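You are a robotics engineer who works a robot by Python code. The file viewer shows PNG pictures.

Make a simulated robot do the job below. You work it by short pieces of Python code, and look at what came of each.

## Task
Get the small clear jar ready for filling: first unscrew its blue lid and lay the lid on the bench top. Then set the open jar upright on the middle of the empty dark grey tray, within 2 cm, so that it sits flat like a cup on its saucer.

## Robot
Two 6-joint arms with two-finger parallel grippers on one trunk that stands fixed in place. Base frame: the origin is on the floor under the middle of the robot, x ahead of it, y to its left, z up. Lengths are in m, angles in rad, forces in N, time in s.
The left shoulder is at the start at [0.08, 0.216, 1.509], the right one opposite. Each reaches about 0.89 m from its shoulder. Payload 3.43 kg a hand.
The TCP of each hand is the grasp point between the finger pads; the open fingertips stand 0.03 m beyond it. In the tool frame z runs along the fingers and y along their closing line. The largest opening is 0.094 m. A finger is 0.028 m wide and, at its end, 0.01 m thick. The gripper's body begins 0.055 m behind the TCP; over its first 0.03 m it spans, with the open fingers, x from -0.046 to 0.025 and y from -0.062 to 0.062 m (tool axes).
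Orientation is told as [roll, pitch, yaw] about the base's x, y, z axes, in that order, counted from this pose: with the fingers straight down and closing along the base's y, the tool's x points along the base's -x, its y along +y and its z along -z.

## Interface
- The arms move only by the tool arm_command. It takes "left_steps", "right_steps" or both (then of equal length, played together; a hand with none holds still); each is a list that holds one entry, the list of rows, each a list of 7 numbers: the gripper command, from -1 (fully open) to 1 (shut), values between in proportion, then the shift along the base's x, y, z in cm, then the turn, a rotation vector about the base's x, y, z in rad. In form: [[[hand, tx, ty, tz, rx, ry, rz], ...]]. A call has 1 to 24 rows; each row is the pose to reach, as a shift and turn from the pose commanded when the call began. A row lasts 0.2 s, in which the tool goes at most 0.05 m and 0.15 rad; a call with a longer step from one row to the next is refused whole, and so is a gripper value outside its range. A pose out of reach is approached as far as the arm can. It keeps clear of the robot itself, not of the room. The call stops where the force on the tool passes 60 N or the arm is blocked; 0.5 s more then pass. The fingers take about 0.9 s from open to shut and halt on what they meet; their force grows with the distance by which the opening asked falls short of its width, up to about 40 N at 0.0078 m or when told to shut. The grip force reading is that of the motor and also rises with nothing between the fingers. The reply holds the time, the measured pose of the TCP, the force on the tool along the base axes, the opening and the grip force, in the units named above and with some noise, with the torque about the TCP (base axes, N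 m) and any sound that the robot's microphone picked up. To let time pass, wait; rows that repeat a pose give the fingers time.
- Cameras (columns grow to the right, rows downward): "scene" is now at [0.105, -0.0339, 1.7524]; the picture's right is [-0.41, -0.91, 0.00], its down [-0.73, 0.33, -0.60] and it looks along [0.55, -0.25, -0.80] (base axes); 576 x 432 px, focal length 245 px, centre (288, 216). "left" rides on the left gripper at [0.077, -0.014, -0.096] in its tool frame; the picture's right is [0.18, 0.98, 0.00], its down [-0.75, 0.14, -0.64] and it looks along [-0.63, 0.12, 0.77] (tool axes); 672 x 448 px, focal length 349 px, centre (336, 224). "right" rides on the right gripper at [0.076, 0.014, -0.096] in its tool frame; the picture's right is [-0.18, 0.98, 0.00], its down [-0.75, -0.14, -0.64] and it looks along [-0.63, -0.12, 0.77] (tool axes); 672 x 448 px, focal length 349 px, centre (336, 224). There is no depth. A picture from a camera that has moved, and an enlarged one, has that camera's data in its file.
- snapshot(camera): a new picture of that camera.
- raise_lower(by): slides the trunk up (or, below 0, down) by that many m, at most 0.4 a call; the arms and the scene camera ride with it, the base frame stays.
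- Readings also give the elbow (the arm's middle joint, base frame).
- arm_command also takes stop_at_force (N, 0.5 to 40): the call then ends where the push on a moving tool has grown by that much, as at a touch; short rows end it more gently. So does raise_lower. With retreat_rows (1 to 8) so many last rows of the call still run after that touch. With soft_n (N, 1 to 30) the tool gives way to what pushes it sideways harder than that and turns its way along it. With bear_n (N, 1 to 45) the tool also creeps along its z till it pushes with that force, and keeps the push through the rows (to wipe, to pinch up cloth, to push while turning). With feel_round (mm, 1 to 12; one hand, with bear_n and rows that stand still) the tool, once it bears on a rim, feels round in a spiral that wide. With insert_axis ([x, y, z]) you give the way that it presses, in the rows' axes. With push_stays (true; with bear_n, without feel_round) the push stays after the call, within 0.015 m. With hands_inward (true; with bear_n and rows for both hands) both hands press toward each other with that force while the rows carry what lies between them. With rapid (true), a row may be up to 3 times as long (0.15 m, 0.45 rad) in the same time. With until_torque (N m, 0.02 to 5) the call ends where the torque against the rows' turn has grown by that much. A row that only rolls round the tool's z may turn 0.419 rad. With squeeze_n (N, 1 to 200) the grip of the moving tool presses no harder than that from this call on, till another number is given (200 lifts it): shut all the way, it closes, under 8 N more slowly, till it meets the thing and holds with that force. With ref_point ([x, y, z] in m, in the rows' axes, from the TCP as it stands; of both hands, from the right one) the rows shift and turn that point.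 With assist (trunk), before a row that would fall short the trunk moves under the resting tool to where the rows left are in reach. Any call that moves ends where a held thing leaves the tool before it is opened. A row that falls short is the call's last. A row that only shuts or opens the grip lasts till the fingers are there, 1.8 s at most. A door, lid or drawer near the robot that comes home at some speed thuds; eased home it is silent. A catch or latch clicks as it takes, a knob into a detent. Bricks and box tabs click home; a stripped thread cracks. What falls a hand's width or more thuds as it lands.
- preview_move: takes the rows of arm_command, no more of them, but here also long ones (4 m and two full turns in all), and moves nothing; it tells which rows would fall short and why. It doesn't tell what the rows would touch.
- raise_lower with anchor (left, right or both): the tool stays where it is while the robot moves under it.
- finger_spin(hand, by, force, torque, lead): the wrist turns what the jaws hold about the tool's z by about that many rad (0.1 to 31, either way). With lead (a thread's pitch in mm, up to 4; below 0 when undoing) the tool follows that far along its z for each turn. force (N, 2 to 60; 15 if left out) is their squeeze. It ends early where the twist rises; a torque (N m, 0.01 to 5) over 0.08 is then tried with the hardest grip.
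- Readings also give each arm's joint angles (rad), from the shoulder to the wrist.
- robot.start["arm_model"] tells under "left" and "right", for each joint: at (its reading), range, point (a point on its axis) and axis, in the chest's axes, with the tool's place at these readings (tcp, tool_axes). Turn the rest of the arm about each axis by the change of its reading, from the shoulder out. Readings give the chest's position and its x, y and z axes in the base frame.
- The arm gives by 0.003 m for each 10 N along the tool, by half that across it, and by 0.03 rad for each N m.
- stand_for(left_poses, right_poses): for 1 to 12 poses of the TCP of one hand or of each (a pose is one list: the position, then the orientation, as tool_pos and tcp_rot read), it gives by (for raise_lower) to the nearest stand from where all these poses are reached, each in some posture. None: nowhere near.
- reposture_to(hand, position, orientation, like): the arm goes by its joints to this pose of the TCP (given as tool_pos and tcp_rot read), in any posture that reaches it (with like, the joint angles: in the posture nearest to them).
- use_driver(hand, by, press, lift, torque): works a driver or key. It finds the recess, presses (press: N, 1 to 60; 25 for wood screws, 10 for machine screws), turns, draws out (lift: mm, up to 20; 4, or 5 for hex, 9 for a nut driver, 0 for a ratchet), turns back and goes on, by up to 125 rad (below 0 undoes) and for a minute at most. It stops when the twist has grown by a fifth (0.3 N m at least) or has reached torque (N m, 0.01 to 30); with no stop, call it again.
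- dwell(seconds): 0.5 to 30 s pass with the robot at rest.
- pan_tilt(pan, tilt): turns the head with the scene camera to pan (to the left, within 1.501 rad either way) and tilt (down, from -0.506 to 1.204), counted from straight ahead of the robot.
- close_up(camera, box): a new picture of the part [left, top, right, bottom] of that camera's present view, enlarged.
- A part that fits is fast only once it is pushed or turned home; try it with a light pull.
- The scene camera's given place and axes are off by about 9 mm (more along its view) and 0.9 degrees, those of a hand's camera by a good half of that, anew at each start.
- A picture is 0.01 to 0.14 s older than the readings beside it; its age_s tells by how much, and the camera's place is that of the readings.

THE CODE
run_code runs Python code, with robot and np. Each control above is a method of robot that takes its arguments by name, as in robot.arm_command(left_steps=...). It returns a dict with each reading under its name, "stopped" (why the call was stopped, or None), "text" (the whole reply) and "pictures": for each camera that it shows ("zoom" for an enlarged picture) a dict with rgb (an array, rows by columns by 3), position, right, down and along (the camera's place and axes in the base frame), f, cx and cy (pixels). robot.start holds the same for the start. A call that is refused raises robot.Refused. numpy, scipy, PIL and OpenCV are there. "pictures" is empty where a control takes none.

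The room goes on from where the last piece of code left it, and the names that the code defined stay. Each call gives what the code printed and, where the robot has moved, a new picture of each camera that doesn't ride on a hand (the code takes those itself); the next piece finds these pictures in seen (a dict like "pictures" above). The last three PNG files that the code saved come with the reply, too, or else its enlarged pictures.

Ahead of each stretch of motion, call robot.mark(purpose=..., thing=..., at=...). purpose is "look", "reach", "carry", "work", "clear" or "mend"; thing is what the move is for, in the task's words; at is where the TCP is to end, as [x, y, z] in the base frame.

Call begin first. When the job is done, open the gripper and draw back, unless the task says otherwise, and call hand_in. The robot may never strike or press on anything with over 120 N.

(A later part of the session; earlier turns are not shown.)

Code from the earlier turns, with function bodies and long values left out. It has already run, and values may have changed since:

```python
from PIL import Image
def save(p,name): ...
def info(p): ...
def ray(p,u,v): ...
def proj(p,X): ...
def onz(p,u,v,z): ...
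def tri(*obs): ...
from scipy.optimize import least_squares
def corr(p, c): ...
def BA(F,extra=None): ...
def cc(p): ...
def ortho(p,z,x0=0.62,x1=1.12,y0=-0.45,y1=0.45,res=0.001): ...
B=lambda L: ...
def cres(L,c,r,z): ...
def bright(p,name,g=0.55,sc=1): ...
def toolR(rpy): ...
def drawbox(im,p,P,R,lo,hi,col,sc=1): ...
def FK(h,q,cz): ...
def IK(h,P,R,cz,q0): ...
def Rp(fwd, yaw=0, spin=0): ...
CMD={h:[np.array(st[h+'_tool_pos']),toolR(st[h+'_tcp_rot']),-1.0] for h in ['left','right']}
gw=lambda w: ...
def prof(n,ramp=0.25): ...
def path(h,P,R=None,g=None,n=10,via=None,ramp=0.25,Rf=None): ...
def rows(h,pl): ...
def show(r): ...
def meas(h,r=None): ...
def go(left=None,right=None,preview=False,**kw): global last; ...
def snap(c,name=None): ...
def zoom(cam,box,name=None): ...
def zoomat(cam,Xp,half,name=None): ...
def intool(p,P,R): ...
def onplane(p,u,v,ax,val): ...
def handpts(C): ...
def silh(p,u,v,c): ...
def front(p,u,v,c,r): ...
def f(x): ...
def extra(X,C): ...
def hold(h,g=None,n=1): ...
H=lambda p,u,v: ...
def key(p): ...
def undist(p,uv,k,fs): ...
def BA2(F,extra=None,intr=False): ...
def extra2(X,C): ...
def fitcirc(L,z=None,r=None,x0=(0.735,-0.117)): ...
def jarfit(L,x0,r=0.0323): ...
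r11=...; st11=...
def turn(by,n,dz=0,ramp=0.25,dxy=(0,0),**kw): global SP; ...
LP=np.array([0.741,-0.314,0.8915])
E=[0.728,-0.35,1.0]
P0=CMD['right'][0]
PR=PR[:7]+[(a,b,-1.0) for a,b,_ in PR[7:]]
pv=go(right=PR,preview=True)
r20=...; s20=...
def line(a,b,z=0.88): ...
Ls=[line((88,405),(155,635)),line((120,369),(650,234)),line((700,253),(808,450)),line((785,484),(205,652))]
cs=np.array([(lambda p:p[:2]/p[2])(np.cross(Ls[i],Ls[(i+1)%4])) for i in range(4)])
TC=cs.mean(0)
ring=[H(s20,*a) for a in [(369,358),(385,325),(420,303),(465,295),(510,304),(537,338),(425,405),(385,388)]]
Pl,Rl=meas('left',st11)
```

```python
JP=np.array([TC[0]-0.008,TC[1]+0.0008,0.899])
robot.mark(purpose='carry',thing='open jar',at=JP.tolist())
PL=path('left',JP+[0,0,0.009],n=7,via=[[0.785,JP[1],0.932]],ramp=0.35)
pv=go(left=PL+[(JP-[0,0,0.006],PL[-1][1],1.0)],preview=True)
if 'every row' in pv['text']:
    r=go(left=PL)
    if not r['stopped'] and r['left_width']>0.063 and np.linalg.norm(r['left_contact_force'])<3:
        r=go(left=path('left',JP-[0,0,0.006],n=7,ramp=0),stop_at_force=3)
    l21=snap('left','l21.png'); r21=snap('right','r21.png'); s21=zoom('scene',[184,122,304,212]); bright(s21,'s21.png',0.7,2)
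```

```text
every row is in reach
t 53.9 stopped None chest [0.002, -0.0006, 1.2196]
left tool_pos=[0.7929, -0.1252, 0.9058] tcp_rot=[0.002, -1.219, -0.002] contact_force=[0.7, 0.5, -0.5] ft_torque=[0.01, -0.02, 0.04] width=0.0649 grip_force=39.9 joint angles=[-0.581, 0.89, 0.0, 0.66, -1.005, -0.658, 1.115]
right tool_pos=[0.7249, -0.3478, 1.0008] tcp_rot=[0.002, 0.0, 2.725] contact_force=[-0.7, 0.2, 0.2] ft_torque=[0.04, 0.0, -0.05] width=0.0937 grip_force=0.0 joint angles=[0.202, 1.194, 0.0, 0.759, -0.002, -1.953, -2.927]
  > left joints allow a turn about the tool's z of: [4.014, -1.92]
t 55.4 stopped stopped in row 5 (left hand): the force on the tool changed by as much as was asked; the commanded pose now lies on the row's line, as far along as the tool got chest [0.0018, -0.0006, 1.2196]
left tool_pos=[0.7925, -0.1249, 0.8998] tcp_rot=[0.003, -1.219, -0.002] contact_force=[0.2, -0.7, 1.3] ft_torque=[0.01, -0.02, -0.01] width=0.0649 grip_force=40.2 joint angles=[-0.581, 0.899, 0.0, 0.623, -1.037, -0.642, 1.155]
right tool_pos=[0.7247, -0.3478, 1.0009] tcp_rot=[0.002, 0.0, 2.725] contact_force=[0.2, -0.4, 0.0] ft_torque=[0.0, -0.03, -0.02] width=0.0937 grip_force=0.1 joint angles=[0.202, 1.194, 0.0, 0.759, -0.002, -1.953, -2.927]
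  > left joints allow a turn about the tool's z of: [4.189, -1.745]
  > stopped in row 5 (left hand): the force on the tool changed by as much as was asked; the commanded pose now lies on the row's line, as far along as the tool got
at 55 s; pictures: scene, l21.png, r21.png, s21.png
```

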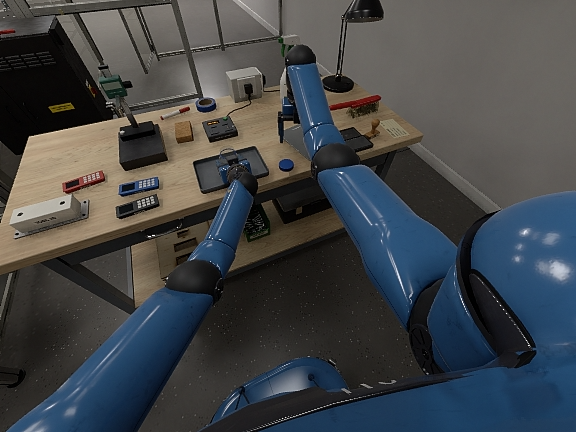

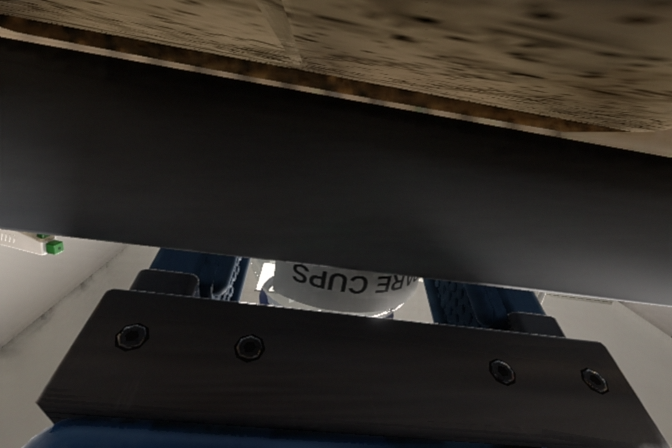

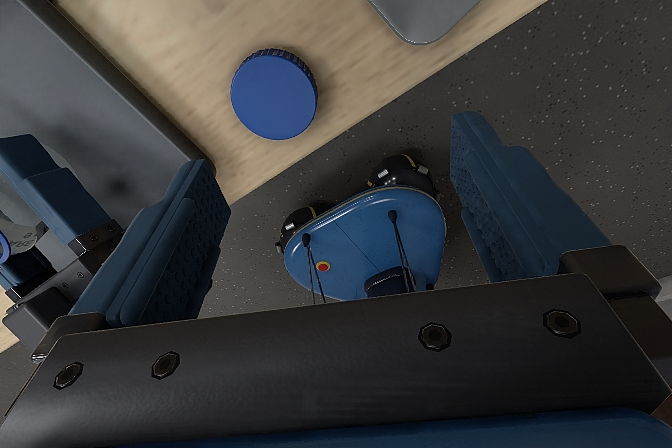

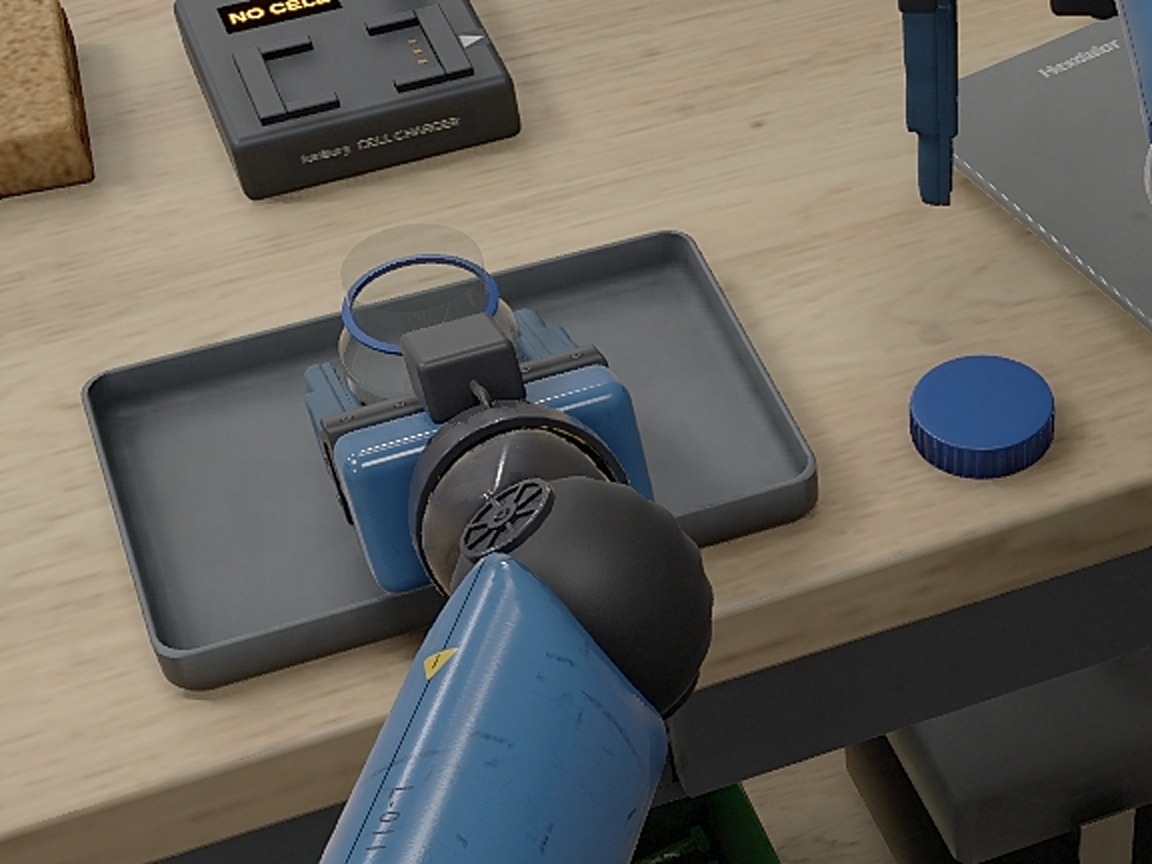

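```python
P0=CMD['left'][0]; E=[0.64,-0.02,0.98]
robot.mark(purpose='clear',thing='open jar',at=E)
mv=path('left',E,g=-1.0,n=11,via=[P0+[-0.06,0,0.028],P0+[-0.12,0,0.056],P0+[-0.15,0.01,0.07]],ramp=0.35)
for a,_,_ in mv: assert a[0]<0.73 or abs(a[1]-P0[1])<0.002,a
PL=hold('left',-1.0,4)+mv
pv=go(left=PL,preview=True)
if 'every row' in pv['text']:
    r=go(left=PL)
    l22=snap('left'); Image.fromarray(np.asarray(l22['rgb']).astype(np.uint8)[::-1,::-1]).save('l22.png')
    s22=zoom('scene',[184,122,304,212]); bright(s22,'s22.png',0.7,2)
    s22w=zoom('scene',[0,0,440,330]); bright(s22w,'s22w.png',0.8,2)
```

```text
every row is in reach
t 59.3 stopped None chest [0.0019, -0.0007, 1.2196]
left tool_pos=[0.638, -0.0206, 0.9793] tcp_rot=[0.001, -1.218, -0.004] contact_force=[0.7, 0.3, 0.3] ft_torque=[-0.01, 0.01, 0.0] width=0.0939 grip_force=0.1 joint angles=[-0.572, 0.346, 0.0, 1.859, -0.599, -1.124, 0.504]
right tool_pos=[0.7248, -0.3479, 1.0009] tcp_rot=[0.002, 0.0, 2.725] contact_force=[0.4, 0.3, -0.7] ft_torque=[0.01, 0.01, 0.01] width=0.0937 grip_force=0.0 joint angles=[0.202, 1.194, 0.0, 0.759, -0.002, -1.953, -2.927]
  > left joints allow a turn about the tool's z of: [3.491, -2.443]
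at 59 s; pictures: scene, l22.png, s22.png, s22w.png
```

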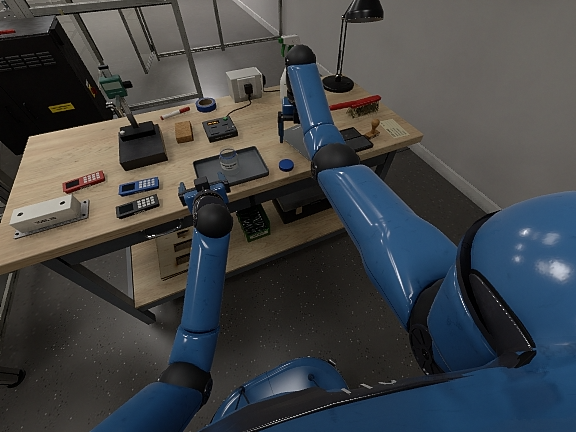

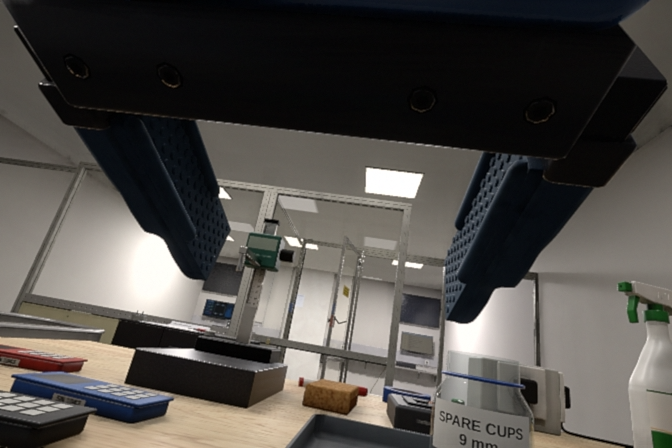

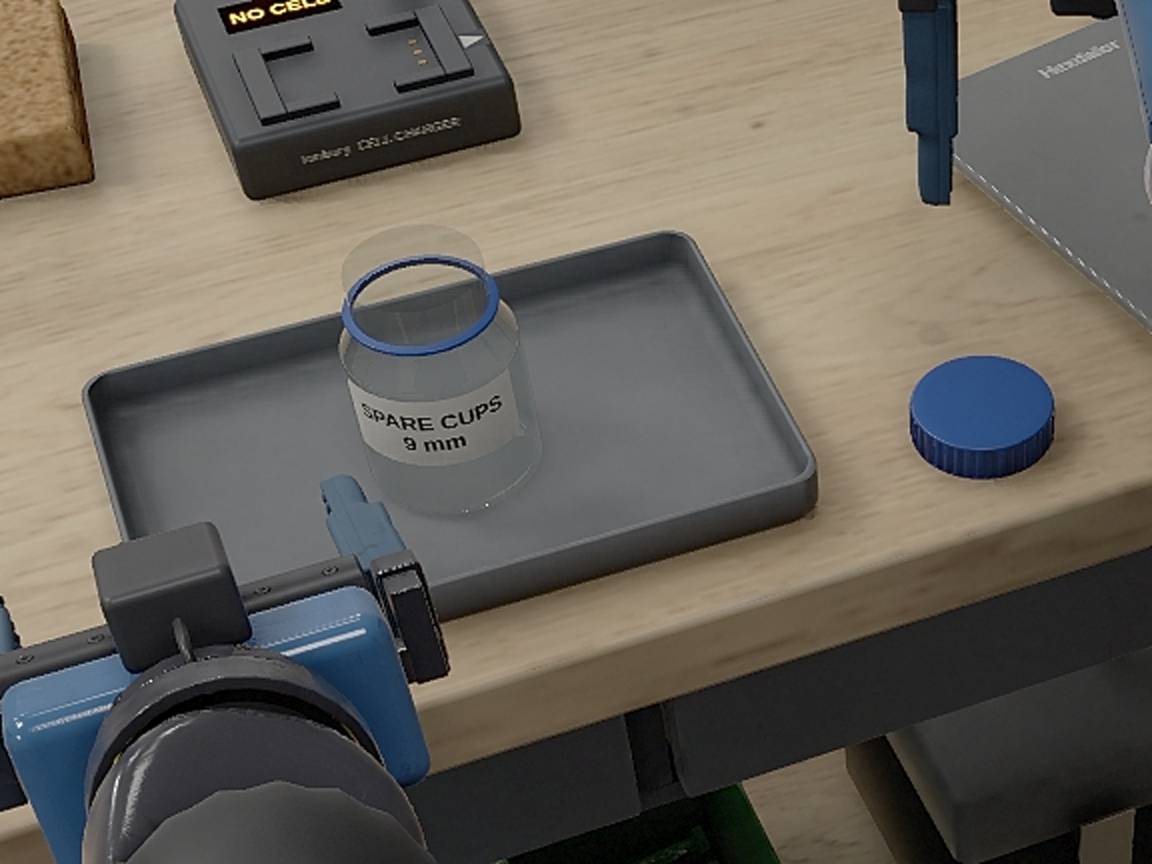

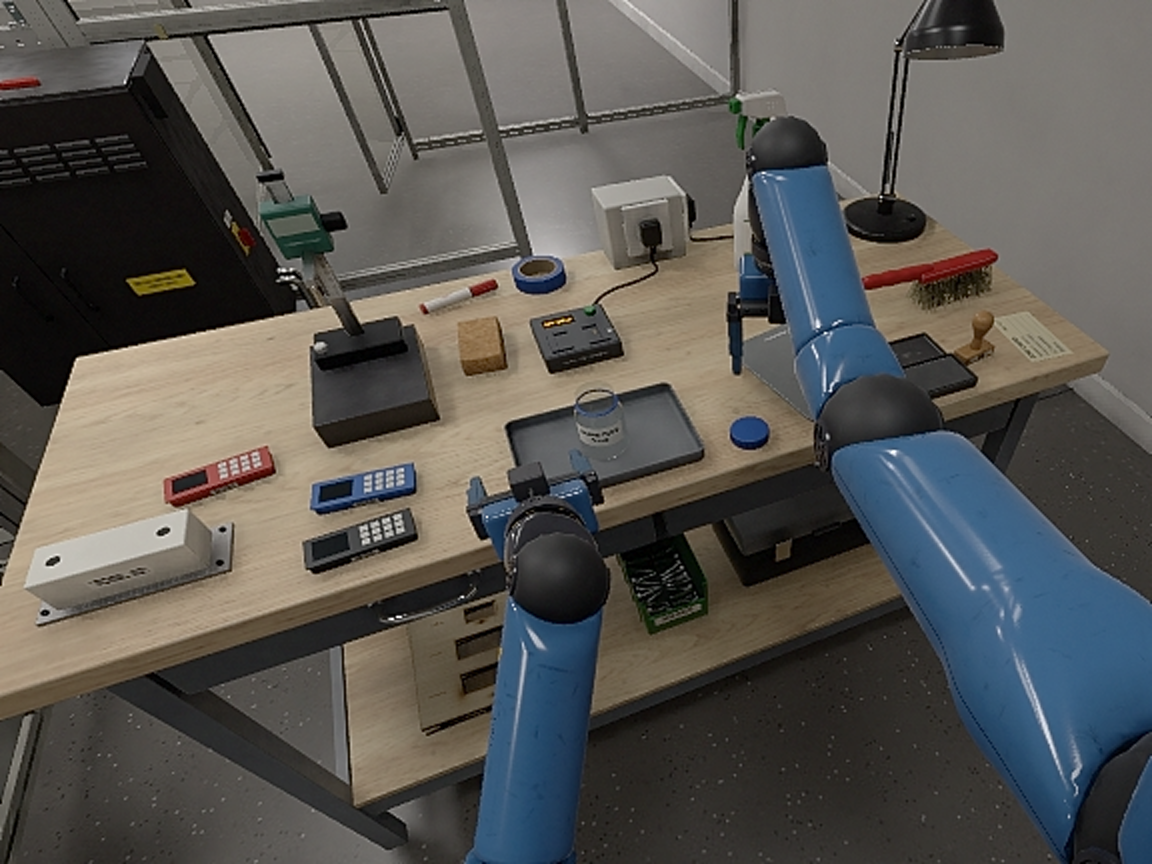

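```python
ring=[H(s22,*a) for a in [(342,314),(355,284),(390,262),(432,255),(475,264),(499,295),(480,332),(410,356),(362,343)]]
base=[H(s22,*a) for a in [(385,492),(420,511),(460,514),(505,497),(535,470)]]
a=fitcirc(ring,z=0.9355,x0=(0.8,-0.125)); b=least_squares(lambda c:cres(base,c,0.031,0.865),[0.8,-0.125]).x
print('ring',a,'base',b,'tray',TC,'offset',np.linalg.norm(a[0][:2]-TC),np.linalg.norm(b-TC))
```

```text
ring (array([ 0.7993, -0.1261,  0.0273]), np.float64(0.00022829917426287058)) base [ 0.8001 -0.1261] tray [ 0.8003 -0.1246] offset 0.0017643896858604204 0.0015168804629811675
at 59 s; pictures: none, as the robot has not moved
```

Request:
hand_in()

```text
Handed in.
```

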